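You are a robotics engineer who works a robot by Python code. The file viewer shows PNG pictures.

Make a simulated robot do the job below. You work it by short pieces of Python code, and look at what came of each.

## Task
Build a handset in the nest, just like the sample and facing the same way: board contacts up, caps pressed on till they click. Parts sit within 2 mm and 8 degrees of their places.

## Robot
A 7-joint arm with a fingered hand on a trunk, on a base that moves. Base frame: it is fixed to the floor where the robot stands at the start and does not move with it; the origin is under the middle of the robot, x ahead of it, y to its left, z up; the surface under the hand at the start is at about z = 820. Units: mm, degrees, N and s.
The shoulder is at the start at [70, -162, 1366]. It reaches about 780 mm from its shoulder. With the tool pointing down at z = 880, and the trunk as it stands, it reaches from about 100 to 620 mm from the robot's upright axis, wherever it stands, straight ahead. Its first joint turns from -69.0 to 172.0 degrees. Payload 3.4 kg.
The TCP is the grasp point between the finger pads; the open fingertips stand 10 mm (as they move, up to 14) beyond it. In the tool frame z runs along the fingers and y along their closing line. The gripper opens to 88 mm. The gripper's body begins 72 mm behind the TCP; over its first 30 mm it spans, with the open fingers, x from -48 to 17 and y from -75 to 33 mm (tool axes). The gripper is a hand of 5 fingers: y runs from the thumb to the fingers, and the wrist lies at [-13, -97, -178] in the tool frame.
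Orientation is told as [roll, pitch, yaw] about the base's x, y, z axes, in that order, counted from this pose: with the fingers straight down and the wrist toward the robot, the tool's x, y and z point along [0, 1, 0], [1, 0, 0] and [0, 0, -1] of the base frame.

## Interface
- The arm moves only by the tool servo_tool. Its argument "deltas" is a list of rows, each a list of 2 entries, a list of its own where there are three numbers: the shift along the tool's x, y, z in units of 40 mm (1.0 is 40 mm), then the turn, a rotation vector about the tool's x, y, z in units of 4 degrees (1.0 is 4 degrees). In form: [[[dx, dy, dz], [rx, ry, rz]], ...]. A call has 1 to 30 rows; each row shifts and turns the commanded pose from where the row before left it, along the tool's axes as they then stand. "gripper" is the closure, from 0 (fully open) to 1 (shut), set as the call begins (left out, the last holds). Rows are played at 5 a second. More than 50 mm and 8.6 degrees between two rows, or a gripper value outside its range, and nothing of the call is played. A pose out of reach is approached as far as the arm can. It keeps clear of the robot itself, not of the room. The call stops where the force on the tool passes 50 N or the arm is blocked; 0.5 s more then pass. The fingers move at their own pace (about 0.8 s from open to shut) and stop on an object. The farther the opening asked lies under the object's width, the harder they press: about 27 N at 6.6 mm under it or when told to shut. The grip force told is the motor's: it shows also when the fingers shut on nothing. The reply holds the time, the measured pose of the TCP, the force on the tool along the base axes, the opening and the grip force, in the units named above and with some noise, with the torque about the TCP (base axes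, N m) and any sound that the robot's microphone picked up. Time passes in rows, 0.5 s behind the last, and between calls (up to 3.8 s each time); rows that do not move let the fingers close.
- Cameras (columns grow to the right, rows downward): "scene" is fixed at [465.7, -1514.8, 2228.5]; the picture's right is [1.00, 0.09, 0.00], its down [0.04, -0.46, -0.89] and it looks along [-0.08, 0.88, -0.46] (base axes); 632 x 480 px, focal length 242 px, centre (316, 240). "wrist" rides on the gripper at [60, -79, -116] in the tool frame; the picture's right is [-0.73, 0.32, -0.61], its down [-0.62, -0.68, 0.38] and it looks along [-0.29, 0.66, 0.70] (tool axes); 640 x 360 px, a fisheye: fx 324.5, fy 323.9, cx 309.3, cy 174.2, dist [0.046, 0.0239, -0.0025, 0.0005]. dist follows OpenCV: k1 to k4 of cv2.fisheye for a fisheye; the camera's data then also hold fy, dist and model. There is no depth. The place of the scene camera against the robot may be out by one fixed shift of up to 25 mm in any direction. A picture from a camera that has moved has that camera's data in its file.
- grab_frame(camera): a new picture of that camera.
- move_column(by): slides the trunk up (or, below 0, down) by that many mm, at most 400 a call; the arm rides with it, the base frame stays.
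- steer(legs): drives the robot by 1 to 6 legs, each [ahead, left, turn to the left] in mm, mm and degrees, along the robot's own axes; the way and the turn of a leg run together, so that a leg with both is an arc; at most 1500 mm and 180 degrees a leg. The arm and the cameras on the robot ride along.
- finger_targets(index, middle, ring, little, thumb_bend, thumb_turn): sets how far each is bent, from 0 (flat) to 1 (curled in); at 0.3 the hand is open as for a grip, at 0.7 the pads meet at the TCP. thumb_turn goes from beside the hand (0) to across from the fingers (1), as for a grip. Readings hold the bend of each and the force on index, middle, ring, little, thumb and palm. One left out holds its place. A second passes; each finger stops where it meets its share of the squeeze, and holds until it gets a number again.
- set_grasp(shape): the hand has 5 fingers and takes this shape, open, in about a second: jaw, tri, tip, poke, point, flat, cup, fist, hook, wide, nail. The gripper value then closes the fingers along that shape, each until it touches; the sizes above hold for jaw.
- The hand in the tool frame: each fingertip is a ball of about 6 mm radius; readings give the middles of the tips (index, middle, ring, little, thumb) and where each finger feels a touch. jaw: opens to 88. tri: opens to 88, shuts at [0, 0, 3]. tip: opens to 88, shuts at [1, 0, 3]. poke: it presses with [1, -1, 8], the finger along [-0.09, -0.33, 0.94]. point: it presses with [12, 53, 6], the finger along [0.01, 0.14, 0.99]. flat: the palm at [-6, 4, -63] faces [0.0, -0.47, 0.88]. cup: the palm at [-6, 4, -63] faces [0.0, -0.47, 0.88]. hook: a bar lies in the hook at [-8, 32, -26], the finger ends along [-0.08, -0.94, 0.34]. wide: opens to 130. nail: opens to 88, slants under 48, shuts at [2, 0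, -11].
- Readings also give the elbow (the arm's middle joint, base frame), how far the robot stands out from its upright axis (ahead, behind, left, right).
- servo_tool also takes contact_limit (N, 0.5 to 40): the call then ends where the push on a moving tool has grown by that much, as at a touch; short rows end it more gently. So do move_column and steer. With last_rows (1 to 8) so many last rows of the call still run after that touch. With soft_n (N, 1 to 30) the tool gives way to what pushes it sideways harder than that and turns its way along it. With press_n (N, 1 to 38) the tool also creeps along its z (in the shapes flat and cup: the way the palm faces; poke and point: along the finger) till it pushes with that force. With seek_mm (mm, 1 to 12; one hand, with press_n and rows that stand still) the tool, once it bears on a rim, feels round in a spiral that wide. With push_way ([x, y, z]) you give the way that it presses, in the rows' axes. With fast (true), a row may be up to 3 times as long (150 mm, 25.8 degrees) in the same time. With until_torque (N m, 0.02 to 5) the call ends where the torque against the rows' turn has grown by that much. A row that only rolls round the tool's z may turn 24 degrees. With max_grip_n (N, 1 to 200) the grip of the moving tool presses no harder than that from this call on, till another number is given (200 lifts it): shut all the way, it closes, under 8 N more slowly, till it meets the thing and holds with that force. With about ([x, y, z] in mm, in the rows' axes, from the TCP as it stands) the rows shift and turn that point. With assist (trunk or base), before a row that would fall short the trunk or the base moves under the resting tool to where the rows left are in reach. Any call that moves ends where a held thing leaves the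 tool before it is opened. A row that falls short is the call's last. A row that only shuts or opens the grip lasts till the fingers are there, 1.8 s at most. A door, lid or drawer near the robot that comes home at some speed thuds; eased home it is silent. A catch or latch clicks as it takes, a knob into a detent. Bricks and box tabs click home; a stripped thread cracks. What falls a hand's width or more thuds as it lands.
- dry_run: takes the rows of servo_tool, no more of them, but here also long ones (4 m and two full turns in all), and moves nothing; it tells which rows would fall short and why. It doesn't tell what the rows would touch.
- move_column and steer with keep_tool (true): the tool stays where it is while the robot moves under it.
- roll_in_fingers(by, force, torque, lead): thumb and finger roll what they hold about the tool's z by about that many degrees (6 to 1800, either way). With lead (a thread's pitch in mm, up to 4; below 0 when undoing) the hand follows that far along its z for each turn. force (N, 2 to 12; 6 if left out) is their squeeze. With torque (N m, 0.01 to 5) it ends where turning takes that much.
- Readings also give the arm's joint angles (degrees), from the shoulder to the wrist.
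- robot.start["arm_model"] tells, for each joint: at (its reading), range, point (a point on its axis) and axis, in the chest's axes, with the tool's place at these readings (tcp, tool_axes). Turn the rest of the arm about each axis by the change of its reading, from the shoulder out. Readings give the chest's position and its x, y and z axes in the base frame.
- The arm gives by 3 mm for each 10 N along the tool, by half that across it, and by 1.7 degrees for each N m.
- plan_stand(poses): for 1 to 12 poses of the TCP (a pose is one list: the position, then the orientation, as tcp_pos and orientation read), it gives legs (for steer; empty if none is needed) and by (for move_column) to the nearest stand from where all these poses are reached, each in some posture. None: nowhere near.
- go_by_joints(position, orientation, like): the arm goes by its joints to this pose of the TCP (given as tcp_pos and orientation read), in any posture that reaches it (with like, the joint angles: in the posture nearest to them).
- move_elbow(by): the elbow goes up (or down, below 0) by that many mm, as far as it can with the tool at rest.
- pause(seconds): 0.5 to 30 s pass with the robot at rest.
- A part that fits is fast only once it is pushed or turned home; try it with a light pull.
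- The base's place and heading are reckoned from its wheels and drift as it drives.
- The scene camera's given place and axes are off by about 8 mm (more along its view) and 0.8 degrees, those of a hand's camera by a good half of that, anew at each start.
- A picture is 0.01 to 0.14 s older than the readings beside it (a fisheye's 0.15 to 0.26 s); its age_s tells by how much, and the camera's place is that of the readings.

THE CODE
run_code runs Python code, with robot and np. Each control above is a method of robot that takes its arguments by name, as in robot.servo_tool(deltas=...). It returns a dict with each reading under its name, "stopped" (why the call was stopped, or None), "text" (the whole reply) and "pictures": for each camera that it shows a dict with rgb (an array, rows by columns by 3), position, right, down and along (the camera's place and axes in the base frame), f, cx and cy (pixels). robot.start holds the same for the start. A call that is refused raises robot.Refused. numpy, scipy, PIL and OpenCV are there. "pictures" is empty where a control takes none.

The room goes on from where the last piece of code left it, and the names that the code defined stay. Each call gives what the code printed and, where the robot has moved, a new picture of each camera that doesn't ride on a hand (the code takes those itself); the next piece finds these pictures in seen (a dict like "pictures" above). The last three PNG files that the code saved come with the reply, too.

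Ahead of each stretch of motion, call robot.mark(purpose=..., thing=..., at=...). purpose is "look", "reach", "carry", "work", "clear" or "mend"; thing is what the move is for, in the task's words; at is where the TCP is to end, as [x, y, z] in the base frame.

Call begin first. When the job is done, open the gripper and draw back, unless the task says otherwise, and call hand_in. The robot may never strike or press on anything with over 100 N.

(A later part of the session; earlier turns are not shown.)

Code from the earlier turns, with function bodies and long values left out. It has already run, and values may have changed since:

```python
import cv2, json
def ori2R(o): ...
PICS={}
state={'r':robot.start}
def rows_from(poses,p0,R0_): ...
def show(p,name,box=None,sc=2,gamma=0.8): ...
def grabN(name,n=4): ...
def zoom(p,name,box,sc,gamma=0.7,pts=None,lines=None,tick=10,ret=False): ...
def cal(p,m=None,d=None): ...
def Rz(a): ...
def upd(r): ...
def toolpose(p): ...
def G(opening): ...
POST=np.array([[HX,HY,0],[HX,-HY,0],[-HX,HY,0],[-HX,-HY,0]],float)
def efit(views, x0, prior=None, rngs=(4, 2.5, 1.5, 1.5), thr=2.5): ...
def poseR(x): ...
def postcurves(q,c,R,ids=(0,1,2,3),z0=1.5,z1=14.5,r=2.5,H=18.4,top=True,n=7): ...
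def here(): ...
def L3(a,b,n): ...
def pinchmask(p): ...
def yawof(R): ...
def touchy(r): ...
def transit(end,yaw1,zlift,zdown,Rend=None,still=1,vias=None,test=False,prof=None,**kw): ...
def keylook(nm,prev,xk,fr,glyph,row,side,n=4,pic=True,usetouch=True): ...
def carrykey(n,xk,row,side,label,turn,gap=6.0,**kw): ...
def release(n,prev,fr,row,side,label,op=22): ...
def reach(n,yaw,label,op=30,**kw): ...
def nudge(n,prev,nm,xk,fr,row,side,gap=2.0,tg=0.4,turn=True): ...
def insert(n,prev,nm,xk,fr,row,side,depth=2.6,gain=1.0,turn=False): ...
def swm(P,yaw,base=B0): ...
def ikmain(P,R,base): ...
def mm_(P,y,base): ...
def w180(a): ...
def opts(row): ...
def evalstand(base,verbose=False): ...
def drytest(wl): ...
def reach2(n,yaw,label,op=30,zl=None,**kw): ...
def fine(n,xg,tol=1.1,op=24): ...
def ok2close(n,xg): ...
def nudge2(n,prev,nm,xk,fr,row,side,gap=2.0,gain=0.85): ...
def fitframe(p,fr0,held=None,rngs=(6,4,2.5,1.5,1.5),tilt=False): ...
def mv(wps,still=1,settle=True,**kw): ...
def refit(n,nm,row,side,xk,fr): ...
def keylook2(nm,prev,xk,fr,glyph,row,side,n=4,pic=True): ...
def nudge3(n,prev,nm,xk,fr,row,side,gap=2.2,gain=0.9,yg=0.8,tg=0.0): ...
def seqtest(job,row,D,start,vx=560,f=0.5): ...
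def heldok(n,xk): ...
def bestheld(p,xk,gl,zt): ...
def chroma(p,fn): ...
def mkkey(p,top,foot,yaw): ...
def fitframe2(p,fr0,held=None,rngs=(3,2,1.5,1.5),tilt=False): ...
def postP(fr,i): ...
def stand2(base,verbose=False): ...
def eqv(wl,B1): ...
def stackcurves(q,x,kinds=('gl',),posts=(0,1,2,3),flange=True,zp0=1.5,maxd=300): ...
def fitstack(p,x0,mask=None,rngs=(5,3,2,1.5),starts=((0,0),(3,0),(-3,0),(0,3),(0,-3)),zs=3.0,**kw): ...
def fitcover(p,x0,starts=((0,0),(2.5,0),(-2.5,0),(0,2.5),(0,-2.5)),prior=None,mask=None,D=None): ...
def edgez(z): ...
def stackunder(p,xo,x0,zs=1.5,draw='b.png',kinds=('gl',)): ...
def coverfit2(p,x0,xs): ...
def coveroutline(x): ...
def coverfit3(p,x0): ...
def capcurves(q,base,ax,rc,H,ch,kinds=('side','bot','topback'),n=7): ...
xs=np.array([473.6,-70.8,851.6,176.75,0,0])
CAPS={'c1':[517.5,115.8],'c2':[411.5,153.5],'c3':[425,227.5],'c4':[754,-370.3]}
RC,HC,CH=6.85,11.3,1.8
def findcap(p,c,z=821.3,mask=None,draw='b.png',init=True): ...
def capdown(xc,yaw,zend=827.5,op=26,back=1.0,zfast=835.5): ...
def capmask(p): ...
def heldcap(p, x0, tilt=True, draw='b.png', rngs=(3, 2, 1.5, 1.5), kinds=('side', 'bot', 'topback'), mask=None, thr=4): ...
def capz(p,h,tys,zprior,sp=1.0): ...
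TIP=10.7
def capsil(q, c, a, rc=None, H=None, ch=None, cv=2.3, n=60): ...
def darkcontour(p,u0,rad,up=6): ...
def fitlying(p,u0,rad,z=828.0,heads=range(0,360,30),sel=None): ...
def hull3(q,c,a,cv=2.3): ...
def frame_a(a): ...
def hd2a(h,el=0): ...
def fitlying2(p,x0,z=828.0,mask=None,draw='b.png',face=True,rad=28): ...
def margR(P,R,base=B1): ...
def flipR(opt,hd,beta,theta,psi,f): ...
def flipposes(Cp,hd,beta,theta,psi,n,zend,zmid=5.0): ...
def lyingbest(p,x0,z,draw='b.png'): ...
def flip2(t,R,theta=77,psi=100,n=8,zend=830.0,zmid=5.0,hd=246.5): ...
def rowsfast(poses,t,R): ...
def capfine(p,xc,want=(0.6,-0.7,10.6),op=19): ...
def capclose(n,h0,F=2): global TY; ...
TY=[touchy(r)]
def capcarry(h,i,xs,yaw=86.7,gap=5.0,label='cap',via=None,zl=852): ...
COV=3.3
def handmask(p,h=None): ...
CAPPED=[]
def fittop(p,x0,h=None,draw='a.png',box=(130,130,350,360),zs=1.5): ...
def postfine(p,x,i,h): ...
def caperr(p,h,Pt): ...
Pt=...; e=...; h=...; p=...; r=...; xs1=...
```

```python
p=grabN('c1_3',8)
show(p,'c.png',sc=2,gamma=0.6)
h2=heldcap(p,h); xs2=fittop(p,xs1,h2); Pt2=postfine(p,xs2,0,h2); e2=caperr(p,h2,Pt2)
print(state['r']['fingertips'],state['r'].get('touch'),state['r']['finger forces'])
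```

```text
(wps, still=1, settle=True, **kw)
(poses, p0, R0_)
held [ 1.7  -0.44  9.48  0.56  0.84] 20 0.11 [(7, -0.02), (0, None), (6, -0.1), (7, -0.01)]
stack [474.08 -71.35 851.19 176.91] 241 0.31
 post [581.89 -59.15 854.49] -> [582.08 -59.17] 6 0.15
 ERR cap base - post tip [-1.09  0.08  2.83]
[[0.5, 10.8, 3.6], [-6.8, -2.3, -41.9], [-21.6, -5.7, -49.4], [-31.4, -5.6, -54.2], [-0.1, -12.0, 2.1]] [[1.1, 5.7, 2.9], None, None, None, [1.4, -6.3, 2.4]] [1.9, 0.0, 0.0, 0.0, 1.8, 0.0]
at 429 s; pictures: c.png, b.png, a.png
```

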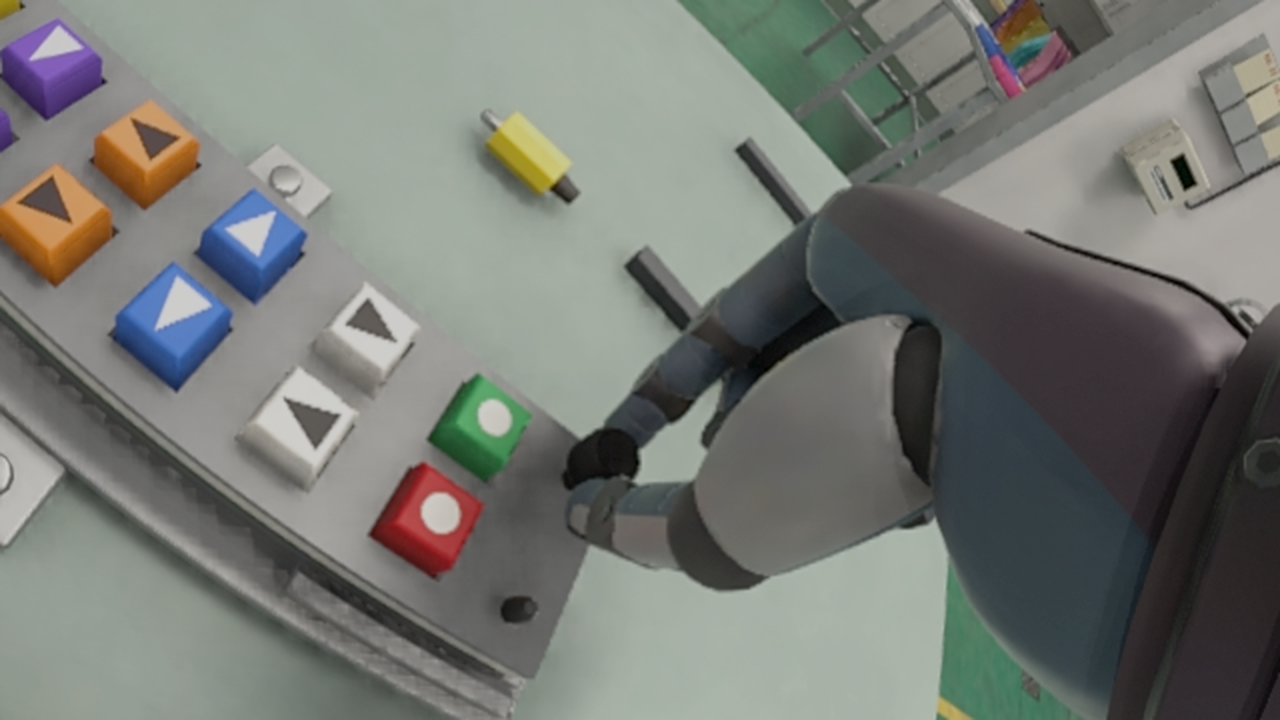

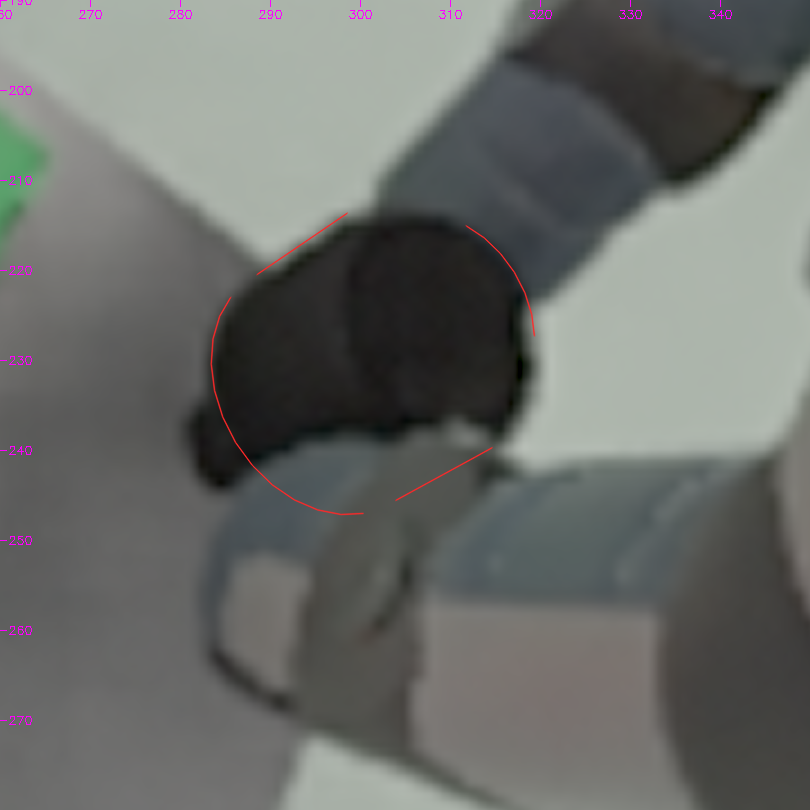

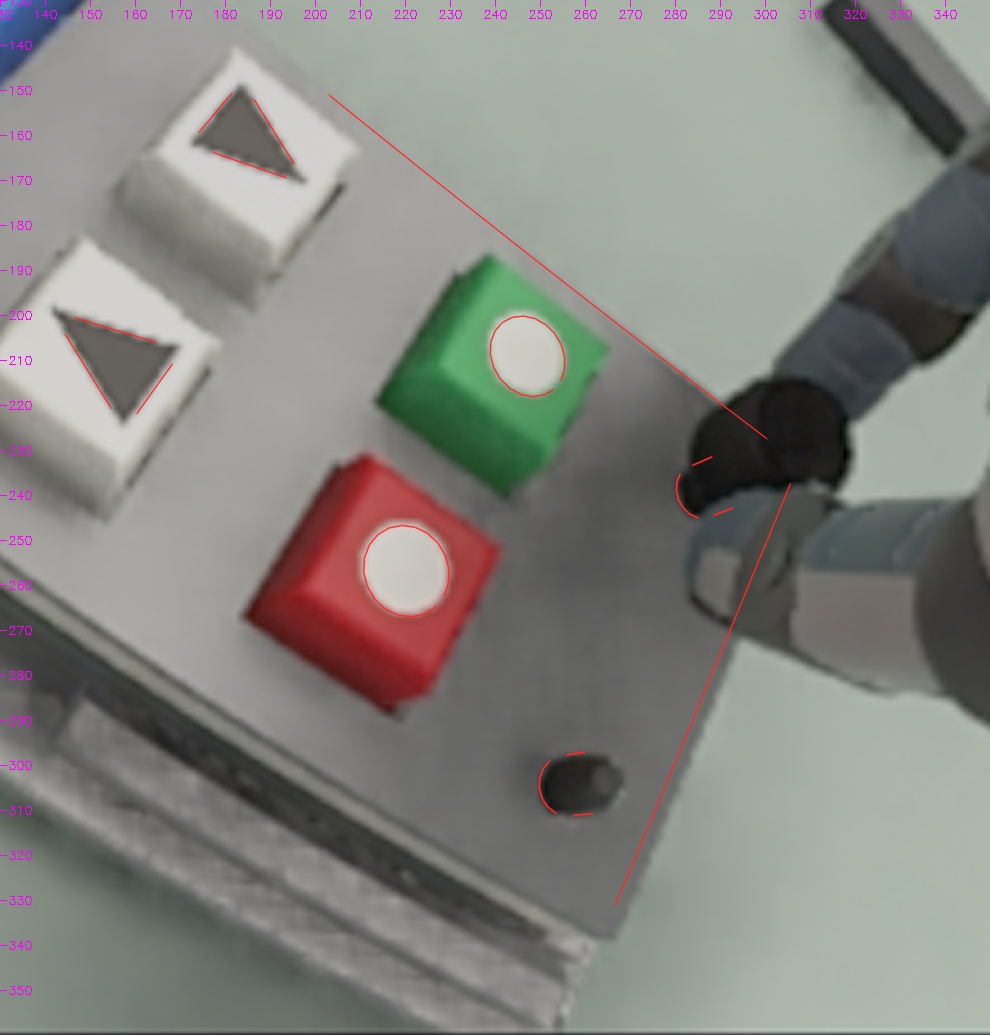

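```python
t,R=here()
robot.mark(purpose='carry',thing='cap',at=[float(t[0]+0.9),float(t[1]-0.1),float(t[2]-10)])
poses=[(t+[0.6,-0.05,-0.5],R),(t+[0.9,-0.1,-1.3],R)]+[(t+[0.9,-0.1,-z],R) for z in (2.2,3.1,4.0,4.9,5.8,6.7,7.6,8.5,9.4,10.2)]
rows=rows_from(poses,t,R)
r=upd(robot.servo_tool(deltas=rows,contact_limit=2.5))
print(r['text'][:400])
r=upd(robot.pause(seconds=0.5));print(r['fingertips'],r.get('touch'),r['finger forces'],r['mean force'])
p=grabN('c1_4',8)
h3=heldcap(p,h);xs3=fittop(p,xs1,h3);t,R=toolpose(p);print('cap base rel post@cover',(t+R@h3[:3]-postP(xs3,0)-[0,0,COV]).round(2))
```

```text
t 432.1 stop stopped in row 12: the force on the tool changed by as much as was asked; the commanded pose now lies on the row's line, as far along as the tool got tcp [582.4, -59.2, 865.8] ori [0.0, 0.3, 86.6] F [0.3, 1.0, 0.4] T [0.02, 0.0, 0.03] open 10.4 gf 1.8
time: 432.1
tcp_pos: [582.4, -59.2, 865.8]
orientation: [0.0, 0.3, 86.6]
force: [0.3, 1.0, 0.4]
ft_torque: [0.02, 0.0, 0.03]
opening: 10.4
gripper_force: 1.8
shape: tip
bend: [0.65, 0.95, 0.97, 0.98, 0.65, 1.0]
finger forces: [2.2, 0.0, 0.0, 0.0, 1.7, 0.0]
fingertips: [[0.5, 10.8, 3.6], [-6.8, -2.3, -41.9], [-21.6, -5.7, -49.4], [-31.4, -5.6, -54.2], [-0.1, -12.0, 2.1]]
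touch: [[0.8, 5.3, 2.4], -,
t 432.6 stop None tcp [582.4, -59.3, 865.7] ori [0.0, 0.3, 86.6] F [0.1, 0.7, 1.3] T [0.03, 0.01, -0.01] open 10.4 gf 2.5
[[0.5, 10.8, 3.6], [-6.8, -2.3, -41.9], [-21.6, -5.7, -49.4], [-31.4, -5.6, -54.2], [-0.1, -12.0, 2.1]] [[0.4, 5.5, 3.3], None, None, None, [0.2, -7.0, 2.1]] [2.3, 0.0, 0.0, 0.0, 1.9, 0.0] [0.16, 0.25, 0.42]
held [ 1.8  -0.14  9.48 -0.34  0.91] 22 0.31 [(7, -0.02), (0, None), (8, -0.26), (7, -0.88)]
stack [472.98 -71.26 850.98 176.87] 222 0.31
cap base rel post@cover [-0.21 -0.25  1.94]
at 433 s; pictures: scene, b.png, a.png
```

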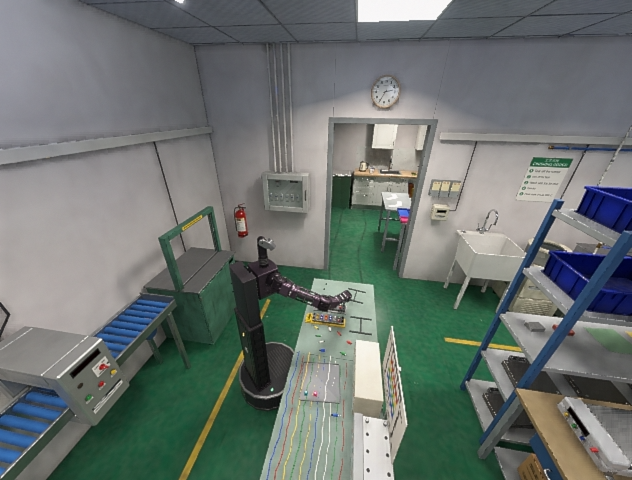

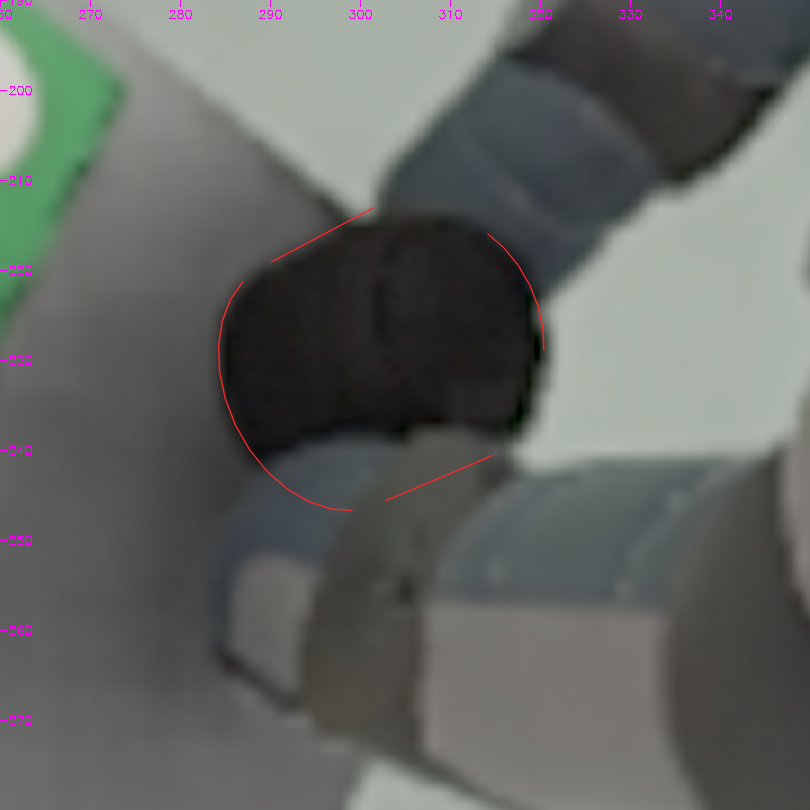

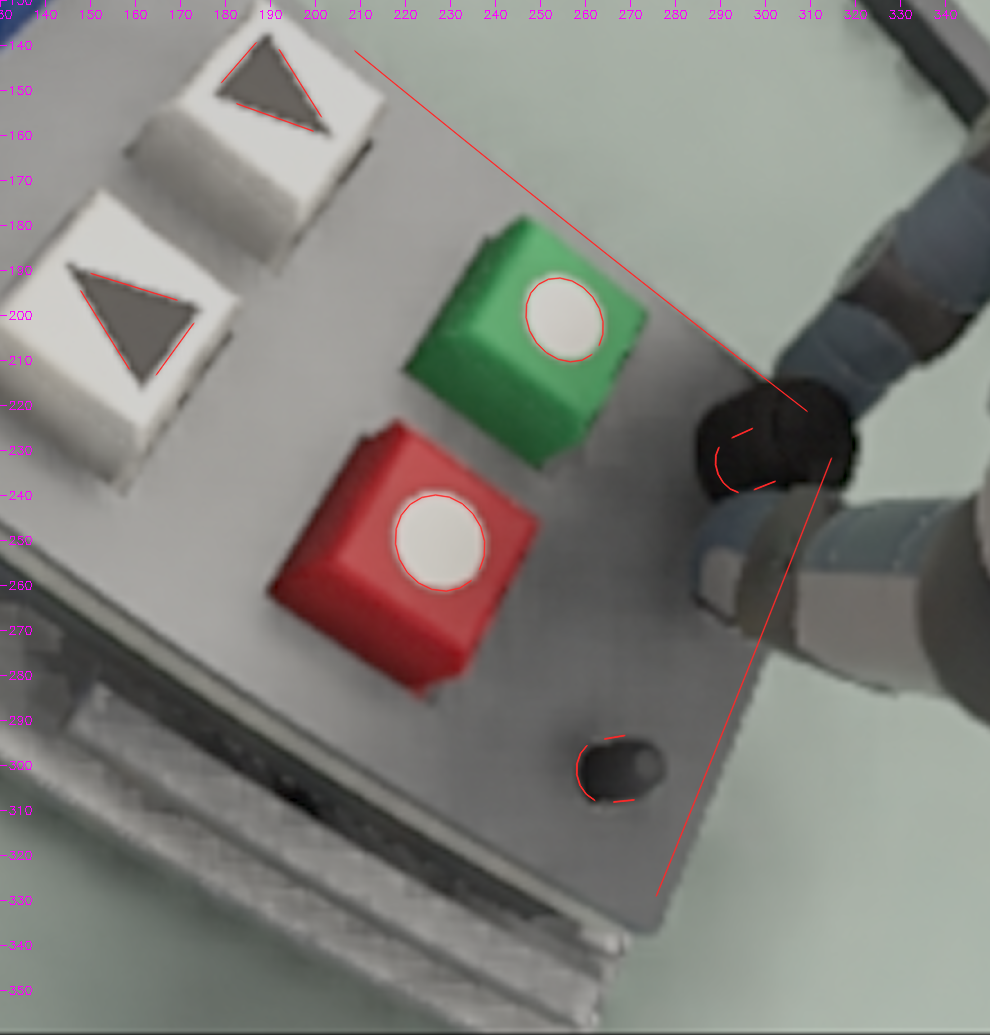

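```python
print(CAPS)
t,R=here()
drytest([([t[0],t[1],888],86.7),([430,110,888],86.7),([410.6,155.2,857],86.7),([410.6,155.2,828],86.7),([410.6,155.2,860],86.7),([380,0,889],86.7),([368,-47,865],86.7)])
print([k for k in PICS.keys()][-40:])
```

```text
{'c1': [517.5, 115.8], 'c2': [411.5, 153.5], 'c3': [425, 227.5], 'c4': [754, -370.3]}
['y1_2', 'y1_3', 'y1_r', 'y2_a', 'y2_g', 'y2_h', 'y2_1', 'y2_2', 'y2_3', 'y2_4', 'y2_r', 'v0', 'v1', 'u1', 'u2', 'u3', 'u4', 'u5', 'u6', 'u7', 'u8', 'u9', 'u10', 'c1_a', 'c1_g', 'c1_h', 'c1_1', 'c1_m', 'c1_n', 'c1_o', 'c1_p', 'c1_q', 'c1_s', 'c1_t', 'c1_u', 'c1_v', 'c1_w', 'c1_2', 'c1_3', 'c1_4']
at 433 s; pictures: scene
```

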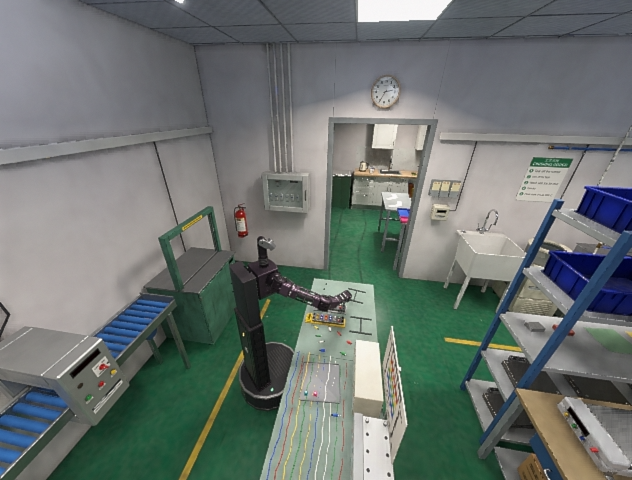

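```python
t,R=here()
print(drytest([([t[0],t[1],888],86.7),([430,110,888],86.7),([410.6,155.2,857],86.7),([410.6,155.2,828],86.7),([410.6,155.2,860],86.7),([380,0,889],86.7),([368,-47,865],86.7)]))
show(PICS['c1_a'],'a.png',sc=1.6,gamma=0.7)
show(PICS['c1_w'],'b.png',sc=1.6,gamma=0.7)
for k in ['c1_a','c1_w']:
    t_,R_=toolpose(PICS[k]);print(k,t_.round(1),yawof(R_))
```

```text
('every row is in reach', 7)
c1_a [515.9 115.1 857.2] 86.80439620015831
c1_w [583.4 105.8 830.3] 66.21782909665275
at 433 s; pictures: scene, a.png, b.png
```

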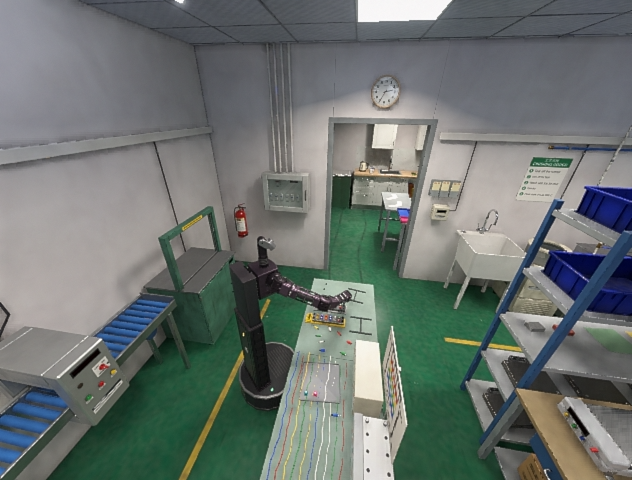

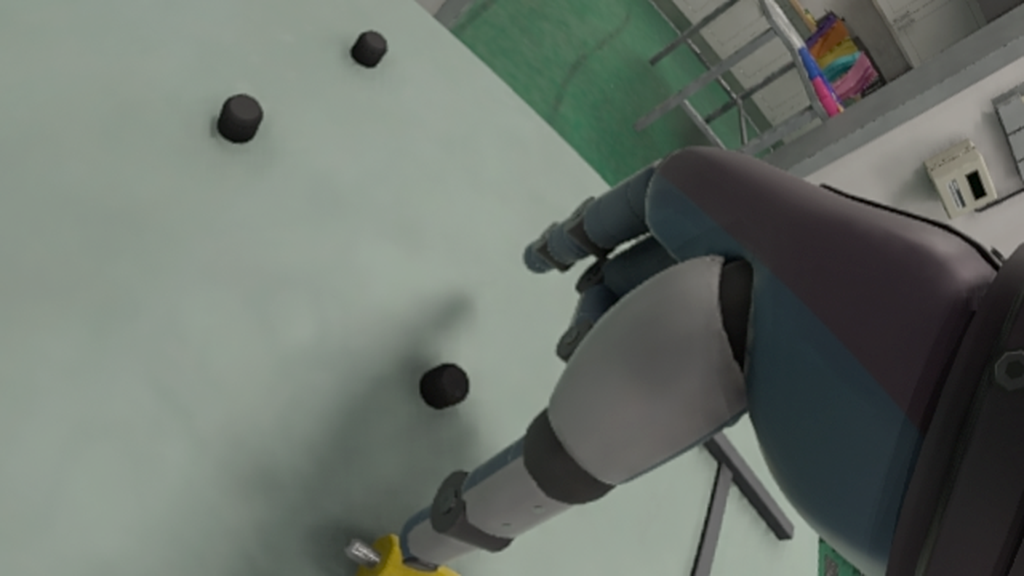

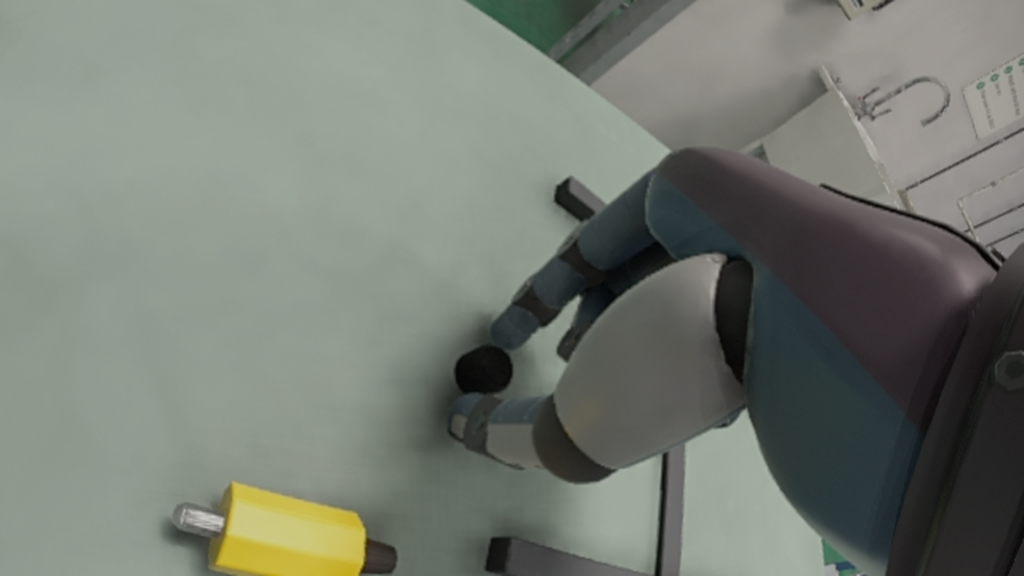

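```python
CAPPED.append(0)
def letgo(op=26,z=884,dxy=(0,0),label='cap'):
    t,R=here()
    robot.mark(purpose='clear',thing=label,at=[float(t[0]+dxy[0]),float(t[1]+dxy[1]),float(z)])
    poses=[(t,R)]*2+[(t+[0,0,2],R),(t+[0,0,8],R),(np.r_[t[:2]+np.array(dxy),z],R)]
    return upd(robot.servo_tool(deltas=rows_from(poses,t,R),gripper=G(op)))
r=letgo()
p1=grabN('c1_r',3)
R1=ori2R([0,0,86.7])
robot.mark(purpose='reach',thing='cap',at=[410.6,155.2,830.0])
r=mv([([565,-35,892],R1),([430,128,880],R1),([410.2,155.4,857],R1)],v=38,acc=12,blend=25,still=0)
p=grabN('c2_a',6)
xc=findcap(p,[410.6,155.2],z=820.3)
show(p1,'a.png',box=(160,130,400,360),sc=4,gamma=0.6)
show(p,'c.png',sc=1.6,gamma=0.7)
```

```text
t 434.9 stop None tcp [581.5, -60.1, 883.7] ori [-0.1, 0.3, 86.5] F [0.1, -0.2, -0.5] T [0.0, -0.02, 0.02] open 24.4 gf 0.0
t 437.7 stop None tcp [412.0, 156.6, 857.8] ori [0.1, -0.1, 86.5] F [-0.8, 0.0, -0.1] T [0.01, 0.02, 0.01] open 24.4 gf 0.1
   q [69.3, 24.1, -93.0, 71.1, 68.4, -36.6, 11.2]
t 438.2 stop None tcp [412.0, 156.7, 858.1] ori [0.1, -0.2, 86.5] F [0.6, 0.1, -0.6] T [-0.03, 0.01, 0.0] open 24.4 gf 0.1
cap [410.7  156.29] 34 0.26 in tool [ 1.19 -0.53 37.8 ]
at 438 s; pictures: scene, b.png, a.png, c.png
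```

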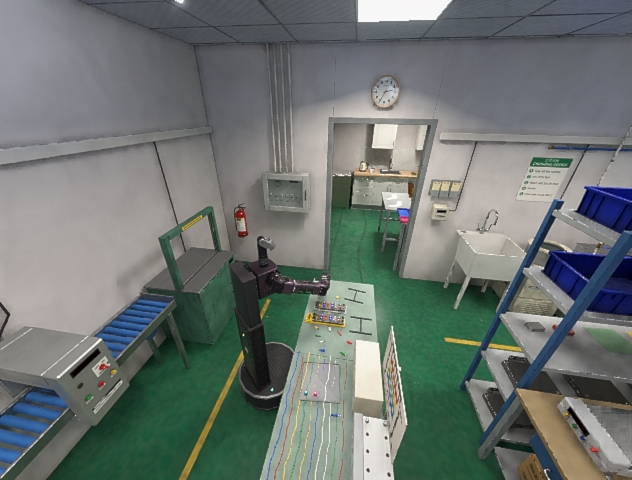

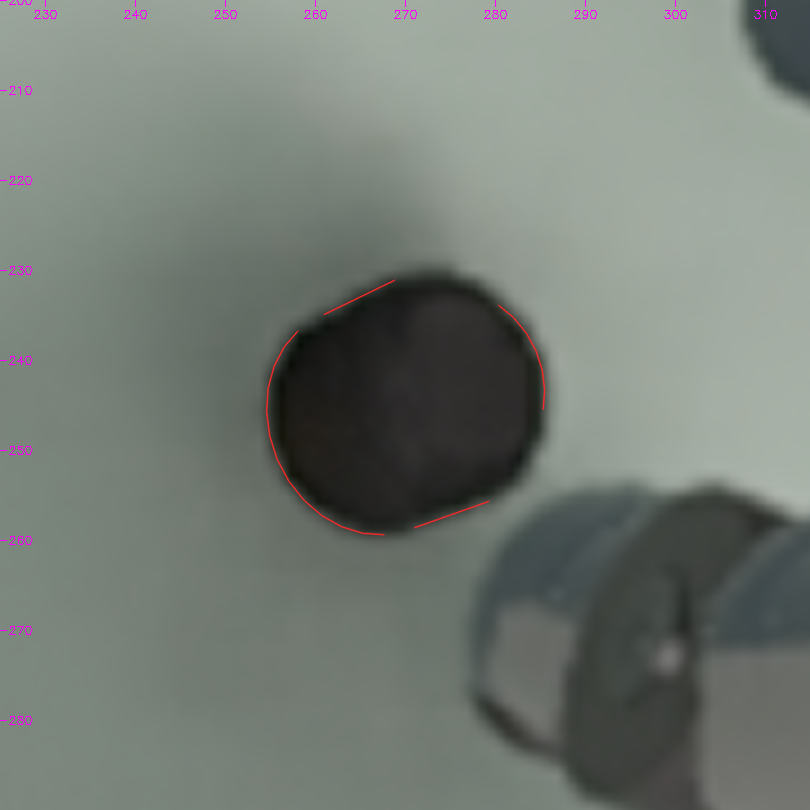

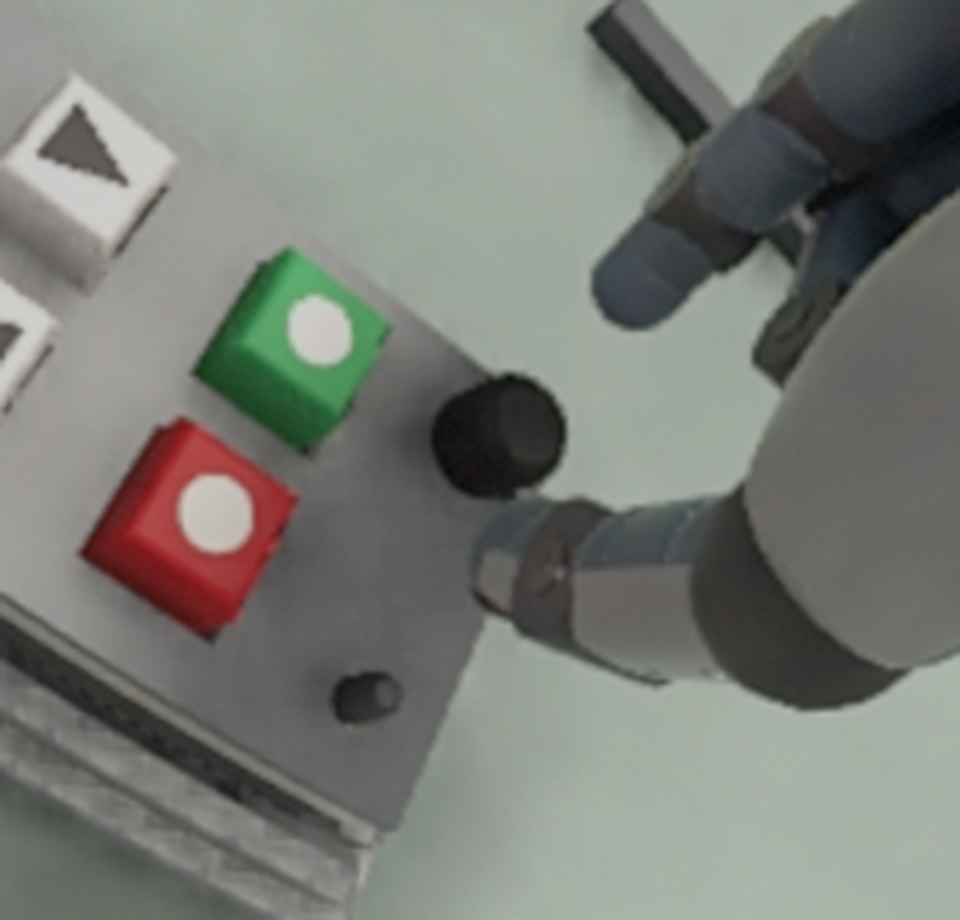

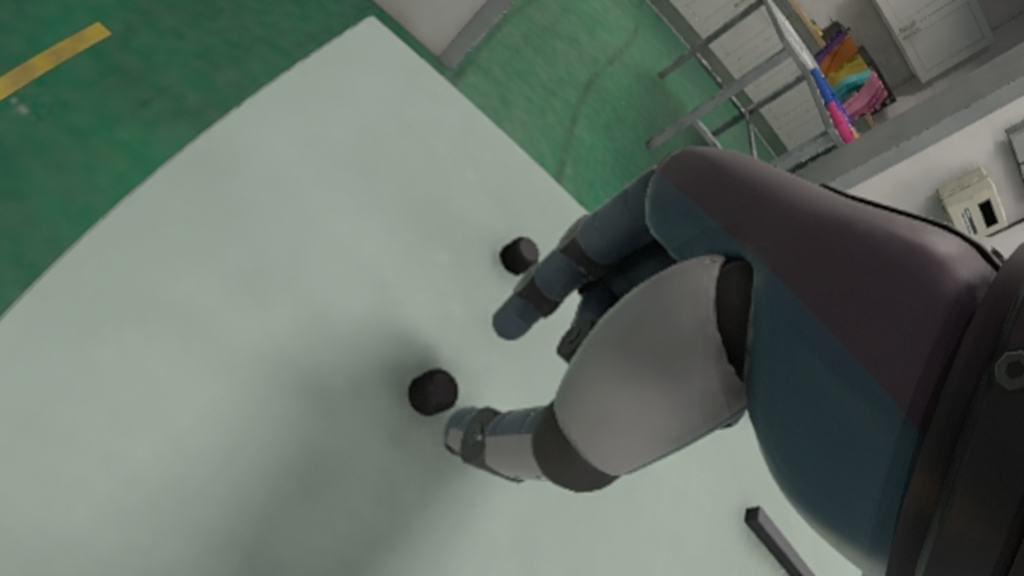

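```python
r=capdown(xc,86.7)
p=grabN('c2_g',8)
xc=findcap(p,xc,z=820.3,mask=pinchmask(p),init=False)
```

```text
t 442.0 stop None tcp [410.4, 157.3, 830.5] ori [0.1, -0.2, 87.0] F [-0.8, 0.5, -0.7] T [0.01, -0.04, 0.06] open 24.1 gf 0.1
16 time: 442.0
tcp_pos: [410.4, 157.3, 830.5]
orientation: [0.1, -0.2, 87.0]
force: [-0.8, 0.5, -0.7]
ft_torque: [0.01, -0.04, 0.06]
opening: 24.1
gripper_force: 0.1
shape: tip
bend: [0.57, 0.93, 0.95, 0.97, 0.58, 1.0]
finger forces: [0.0, 0.1, 0.0, 0.0, 0.0, 0.0]
fingertips: [[0.9, 20.0, 4.4], [-7.4, 
t 442.5 stop None tcp [410.5, 157.2, 830.5] ori [0.1, -0.2, 87.0] F [-0.4, 0.8, -0.4] T [0.0, 0.02, 0.0] open 24.0 gf 0.0
None [-0.1, 19.1, 3.5] [-0.7, -20.7, 2.9] [-0.03, -0.31, -0.41]
cap [410.26 156.75] 34 0.24 in tool [ 0.17 -0.51 10.2 ]
at 442 s; pictures: scene, b.png
```

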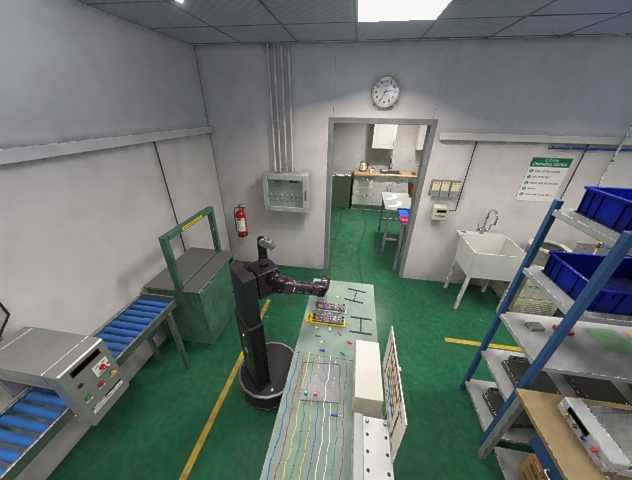

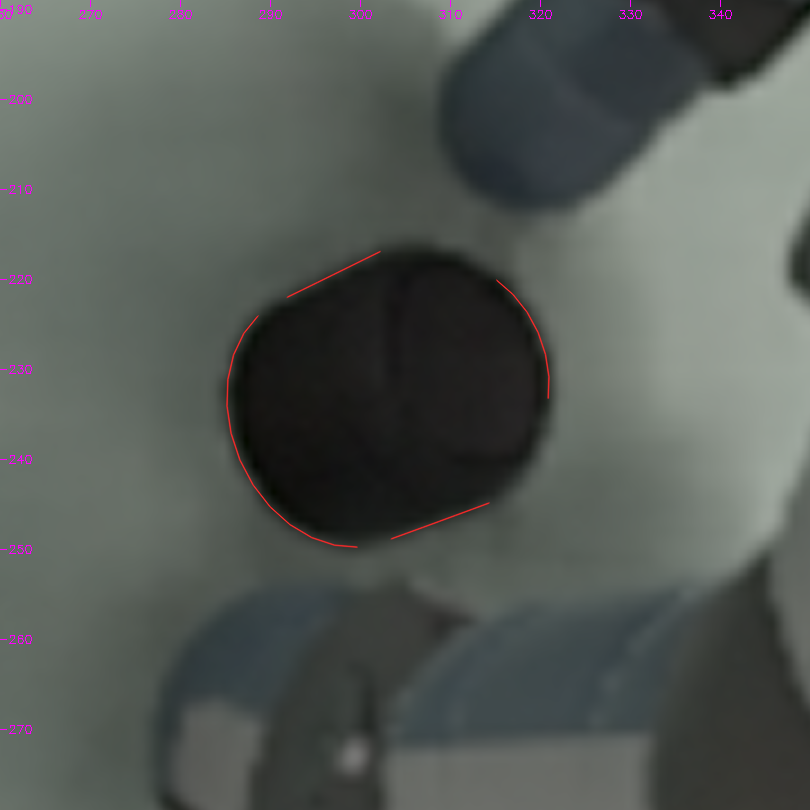

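```python
h=capclose('c2',np.array([0.17,-0.51,10.2]))
```

```text
t 443.8 stop None tcp [410.4, 157.2, 830.5] ori [0.1, -0.2, 87.1] F [0.2, -0.3, 0.0] T [0.01, 0.01, 0.0] open 11.6 gf 1.8
[0.9, 9.7, 2.7] [0.2, -14.8, 1.3] [[1.0, 5.2, 2.8], None, None, None, [-0.3, -9.3, 2.7]] [2.3, 0.0, 0.0, 0.0, 2.3, 0.0]
held [ 0.97 -2.23 10.2  -0.38  0.18] 22 0.24 [(7, 0.01), (0, None), (8, -0.26), (7, -0.24)]
  z by touch 10.59 prior 10.20 -> 10.44 [ 0.85 -2.08 10.44 -0.38  0.18]
at 444 s; pictures: scene, b.png
```

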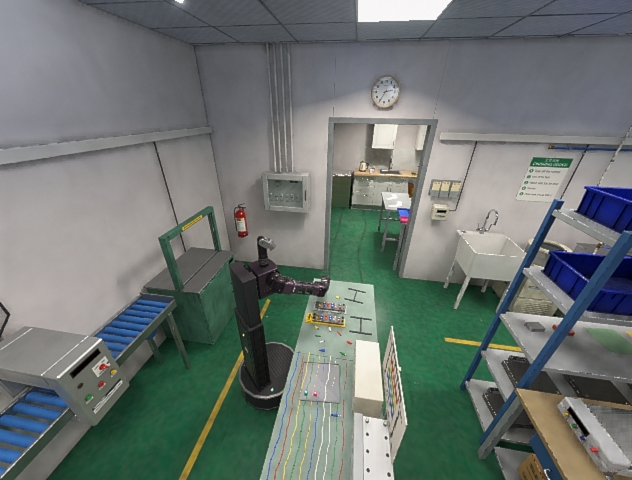

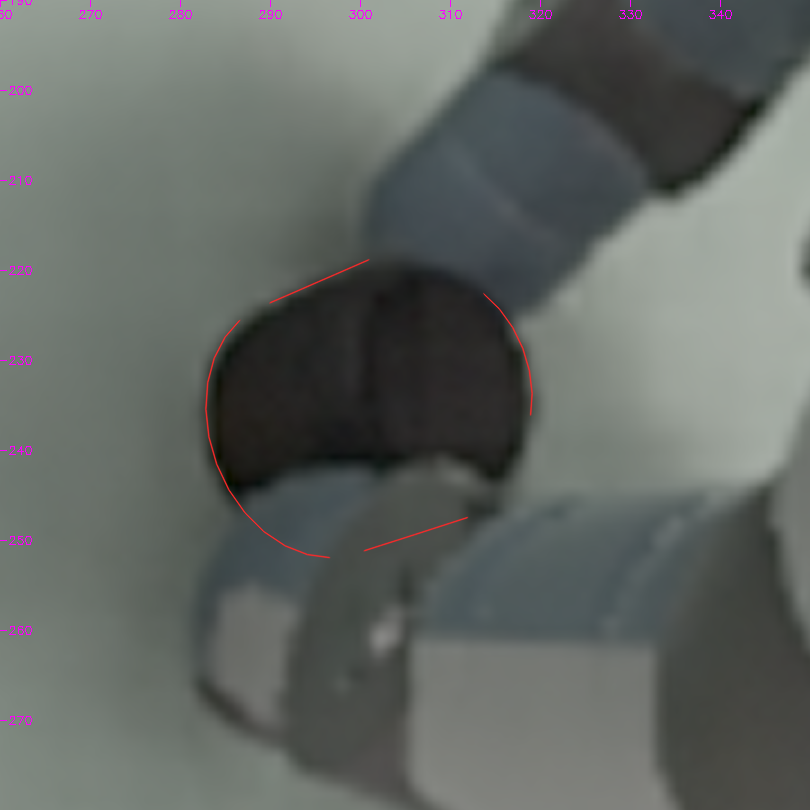

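```python
R1=ori2R([0,0,86.7])
r=capcarry(h,2,xs,yaw=86.7,gap=5,via=[([385,45,876],R1)],zl=850)
print(r['fingertips'][0],r['fingertips'][4],r.get('touch'),r['finger forces'])
p=grabN('c2_1',8)
h=heldcap(p,h);h=capz(p,h,[touchy(r)],h[2],0.5)
xs1=fittop(p,xs,h);Pt=postfine(p,xs1,2,h);e=caperr(p,h,Pt)
show(p,'c.png',sc=1.6,gamma=0.7)
```

```text
t 446.5 stop None tcp [367.9, -44.6, 880.3] ori [-0.1, 0.1, 87.0] F [-0.1, -0.4, 0.4] T [-0.01, 0.0, -0.01] open 11.6 gf 2.0
   q [62.2, 60.8, -92.5, 121.0, 44.9, -41.3, 31.4]
t 447.0 stop None tcp [367.8, -44.6, 880.5] ori [-0.1, 0.1, 87.0] F [0.1, 0.2, 0.5] T [-0.03, -0.01, 0.02] open 11.6 gf 1.9
[0.9, 9.7, 2.7] [0.2, -14.8, 1.3] [[0.4, 4.3, 2.6], None, None, None, [-0.1, -9.0, 2.5]] [2.3, 0.0, 0.1, 0.0, 2.3, 0.0]
held [ 0.82 -2.05 10.44 -0.24  0.53] 20 0.08 [(7, -0.02), (0, None), (6, -0.12), (7, -0.06)]
  z by touch 9.63 prior 10.44 -> 10.21 [ 0.93 -2.2  10.21 -0.24  0.53]
stack [472.11 -71.23 853.04 176.98] 92 0.20
 post [366.21 -47.61 856.34] -> [367.01 -47.05] 12 0.09
 ERR cap base - post tip [-0.27  0.25  6.56]
at 447 s; pictures: scene, b.png, a.png, c.png
```

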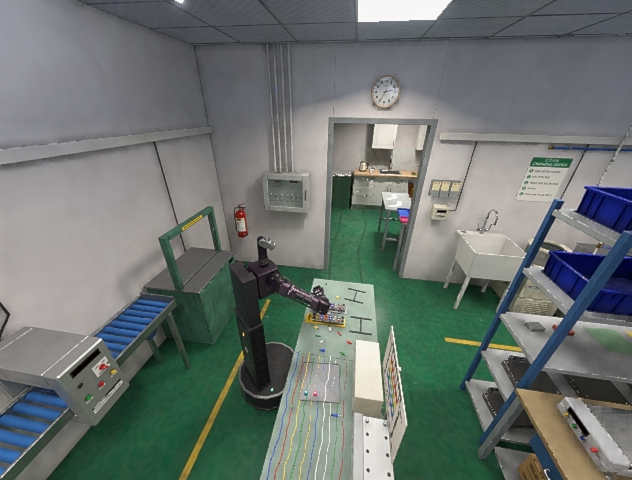

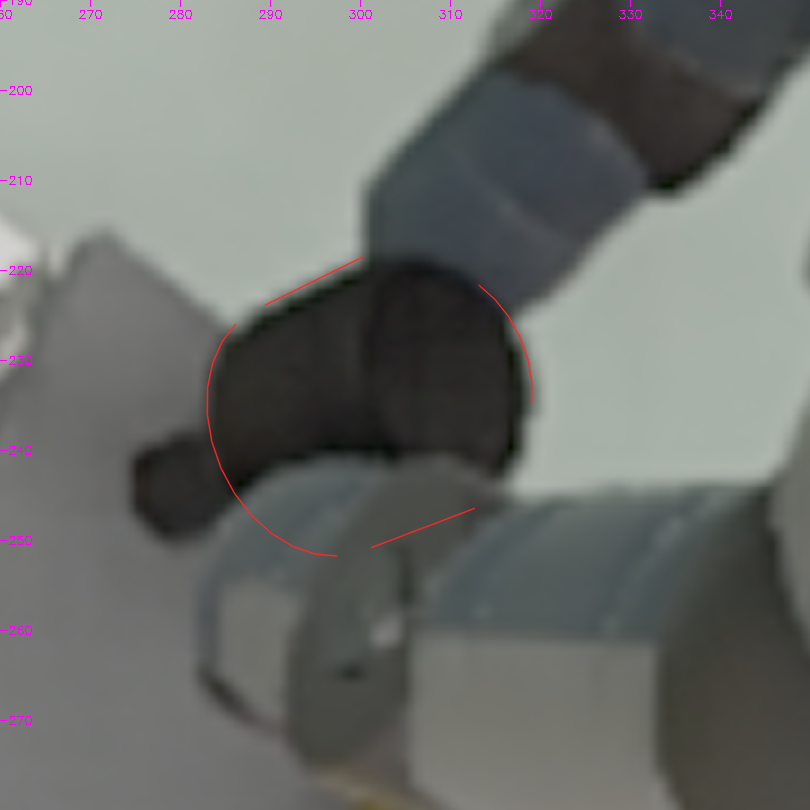

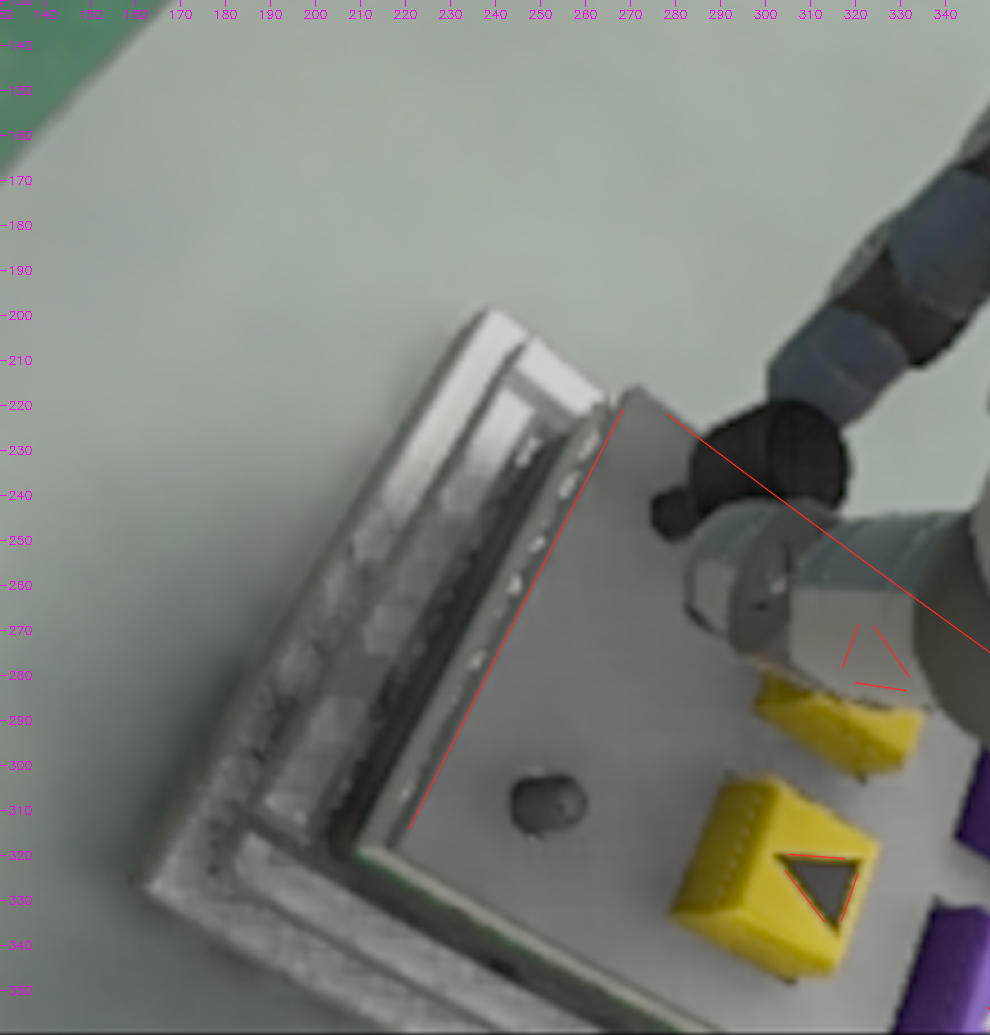

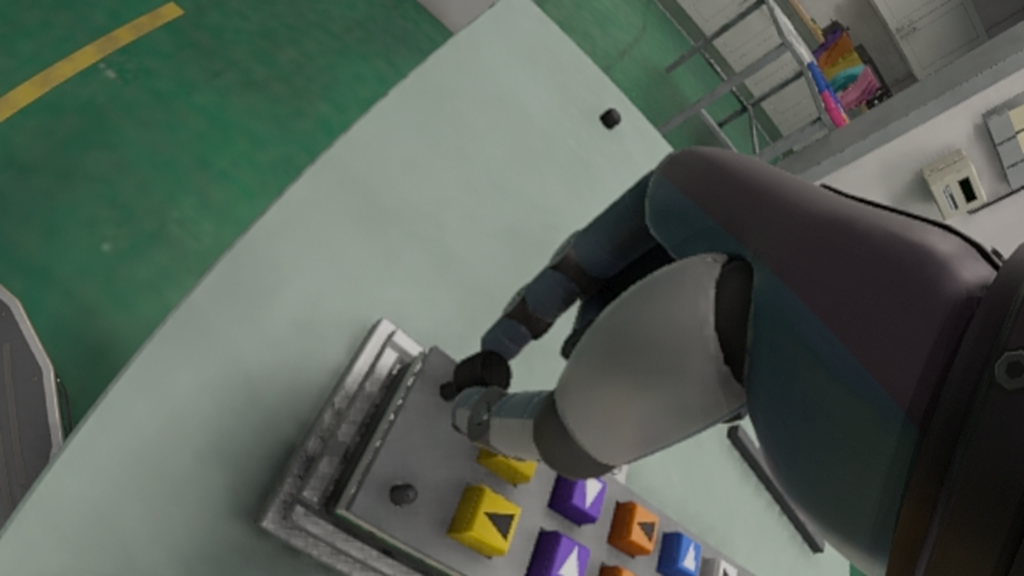

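```python
print(POST)
def fittop(p,x0,h=None,draw='a.png',box=(130,130,350,360),zs=1.5,maxd=240):
    q=cal(p);M=handmask(p,h);best=None
    for i in CAPPED:
        S=capsil(q,postP(x0,i)+[0,0,COV+HC/2+1],[0,0,1],rc=RC+2.5,H=HC+6);mm=np.zeros((360,640),np.uint8);cv2.fillConvexPoly(mm,np.round(S).astype(np.int32),1);M=M|(mm>0)
    for dx,dy in ((0,0),(2,0),(-2,0),(0,2),(0,-2)):
        x=np.r_[x0[:4],0,0];x[0]+=dx;x[1]+=dy
        for rg in ((4,3),(2,1.5)):
            R0=poseR(x);cs=stackcurves(q,x,posts=(),flange=False,maxd=maxd)
            ids=[i for i in range(4) if i not in CAPPED and np.linalg.norm(postP(x,i)-q['position'])<240]
            pc=[(k-x[:3])@R0 for k in postcurves(q,x[:3]+[0,0,COV],Rz(x[3]-180),ids=ids,z0=0.8,z1=4.5,r=2.95,top=False,n=6)]
            e=1 if (R0.T@(toolpose(p)[0]-x[:3]))[0]>0 else -1
            ed=[L3((e*117,-26,COV),(e*117,26,COV),14),L3((e*112,-29,COV),(e*50,-29,COV),14)]
            allc=cs+pc+pc+ed
            x,inf=efit([(q,lambda y:[k@poseR(y).T+y[:3] for k in allc],M)],x,rngs=rg,thr=7,prior=lambda y:np.r_[y[4:6]*100,(y[2]-x0[2])*0.4/zs,(y[3]-176.75)*0.4/0.15])
        sc=inf['n']/(1+2*inf['mad'])
        if best is None or sc>best[0]: best=(sc,x,inf)
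    _,x,inf=best
    print('stack',x[:4].round(2),inf['n'],'%.2f'%inf['mad'])
    if draw: zoom(p,draw,box,4.5,gamma=0.55,lines=inf['lines'][0])
    return x
xs1=fittop(p,xs,h,box=(200,200,480,360),maxd=300);Pt=postfine(p,xs1,2,h);e=caperr(p,h,Pt);Pt3=postfine(p,xs1,3,h)
```

```text
[[ 107.   18.    0.]
 [ 107.  -18.    0.]
 [-107.   18.    0.]
 [-107.  -18.    0.]]
stack [472.84 -70.99 852.47 176.84] 158 0.37
 post [366.99 -47.12 855.77] -> [367.26 -46.76] 12 0.10
 ERR cap base - post tip [-0.52 -0.04  7.13]
 post [365.01 -83.07 855.77] -> [365.18 -83.  ] 19 0.20
at 447 s; pictures: a.png
```

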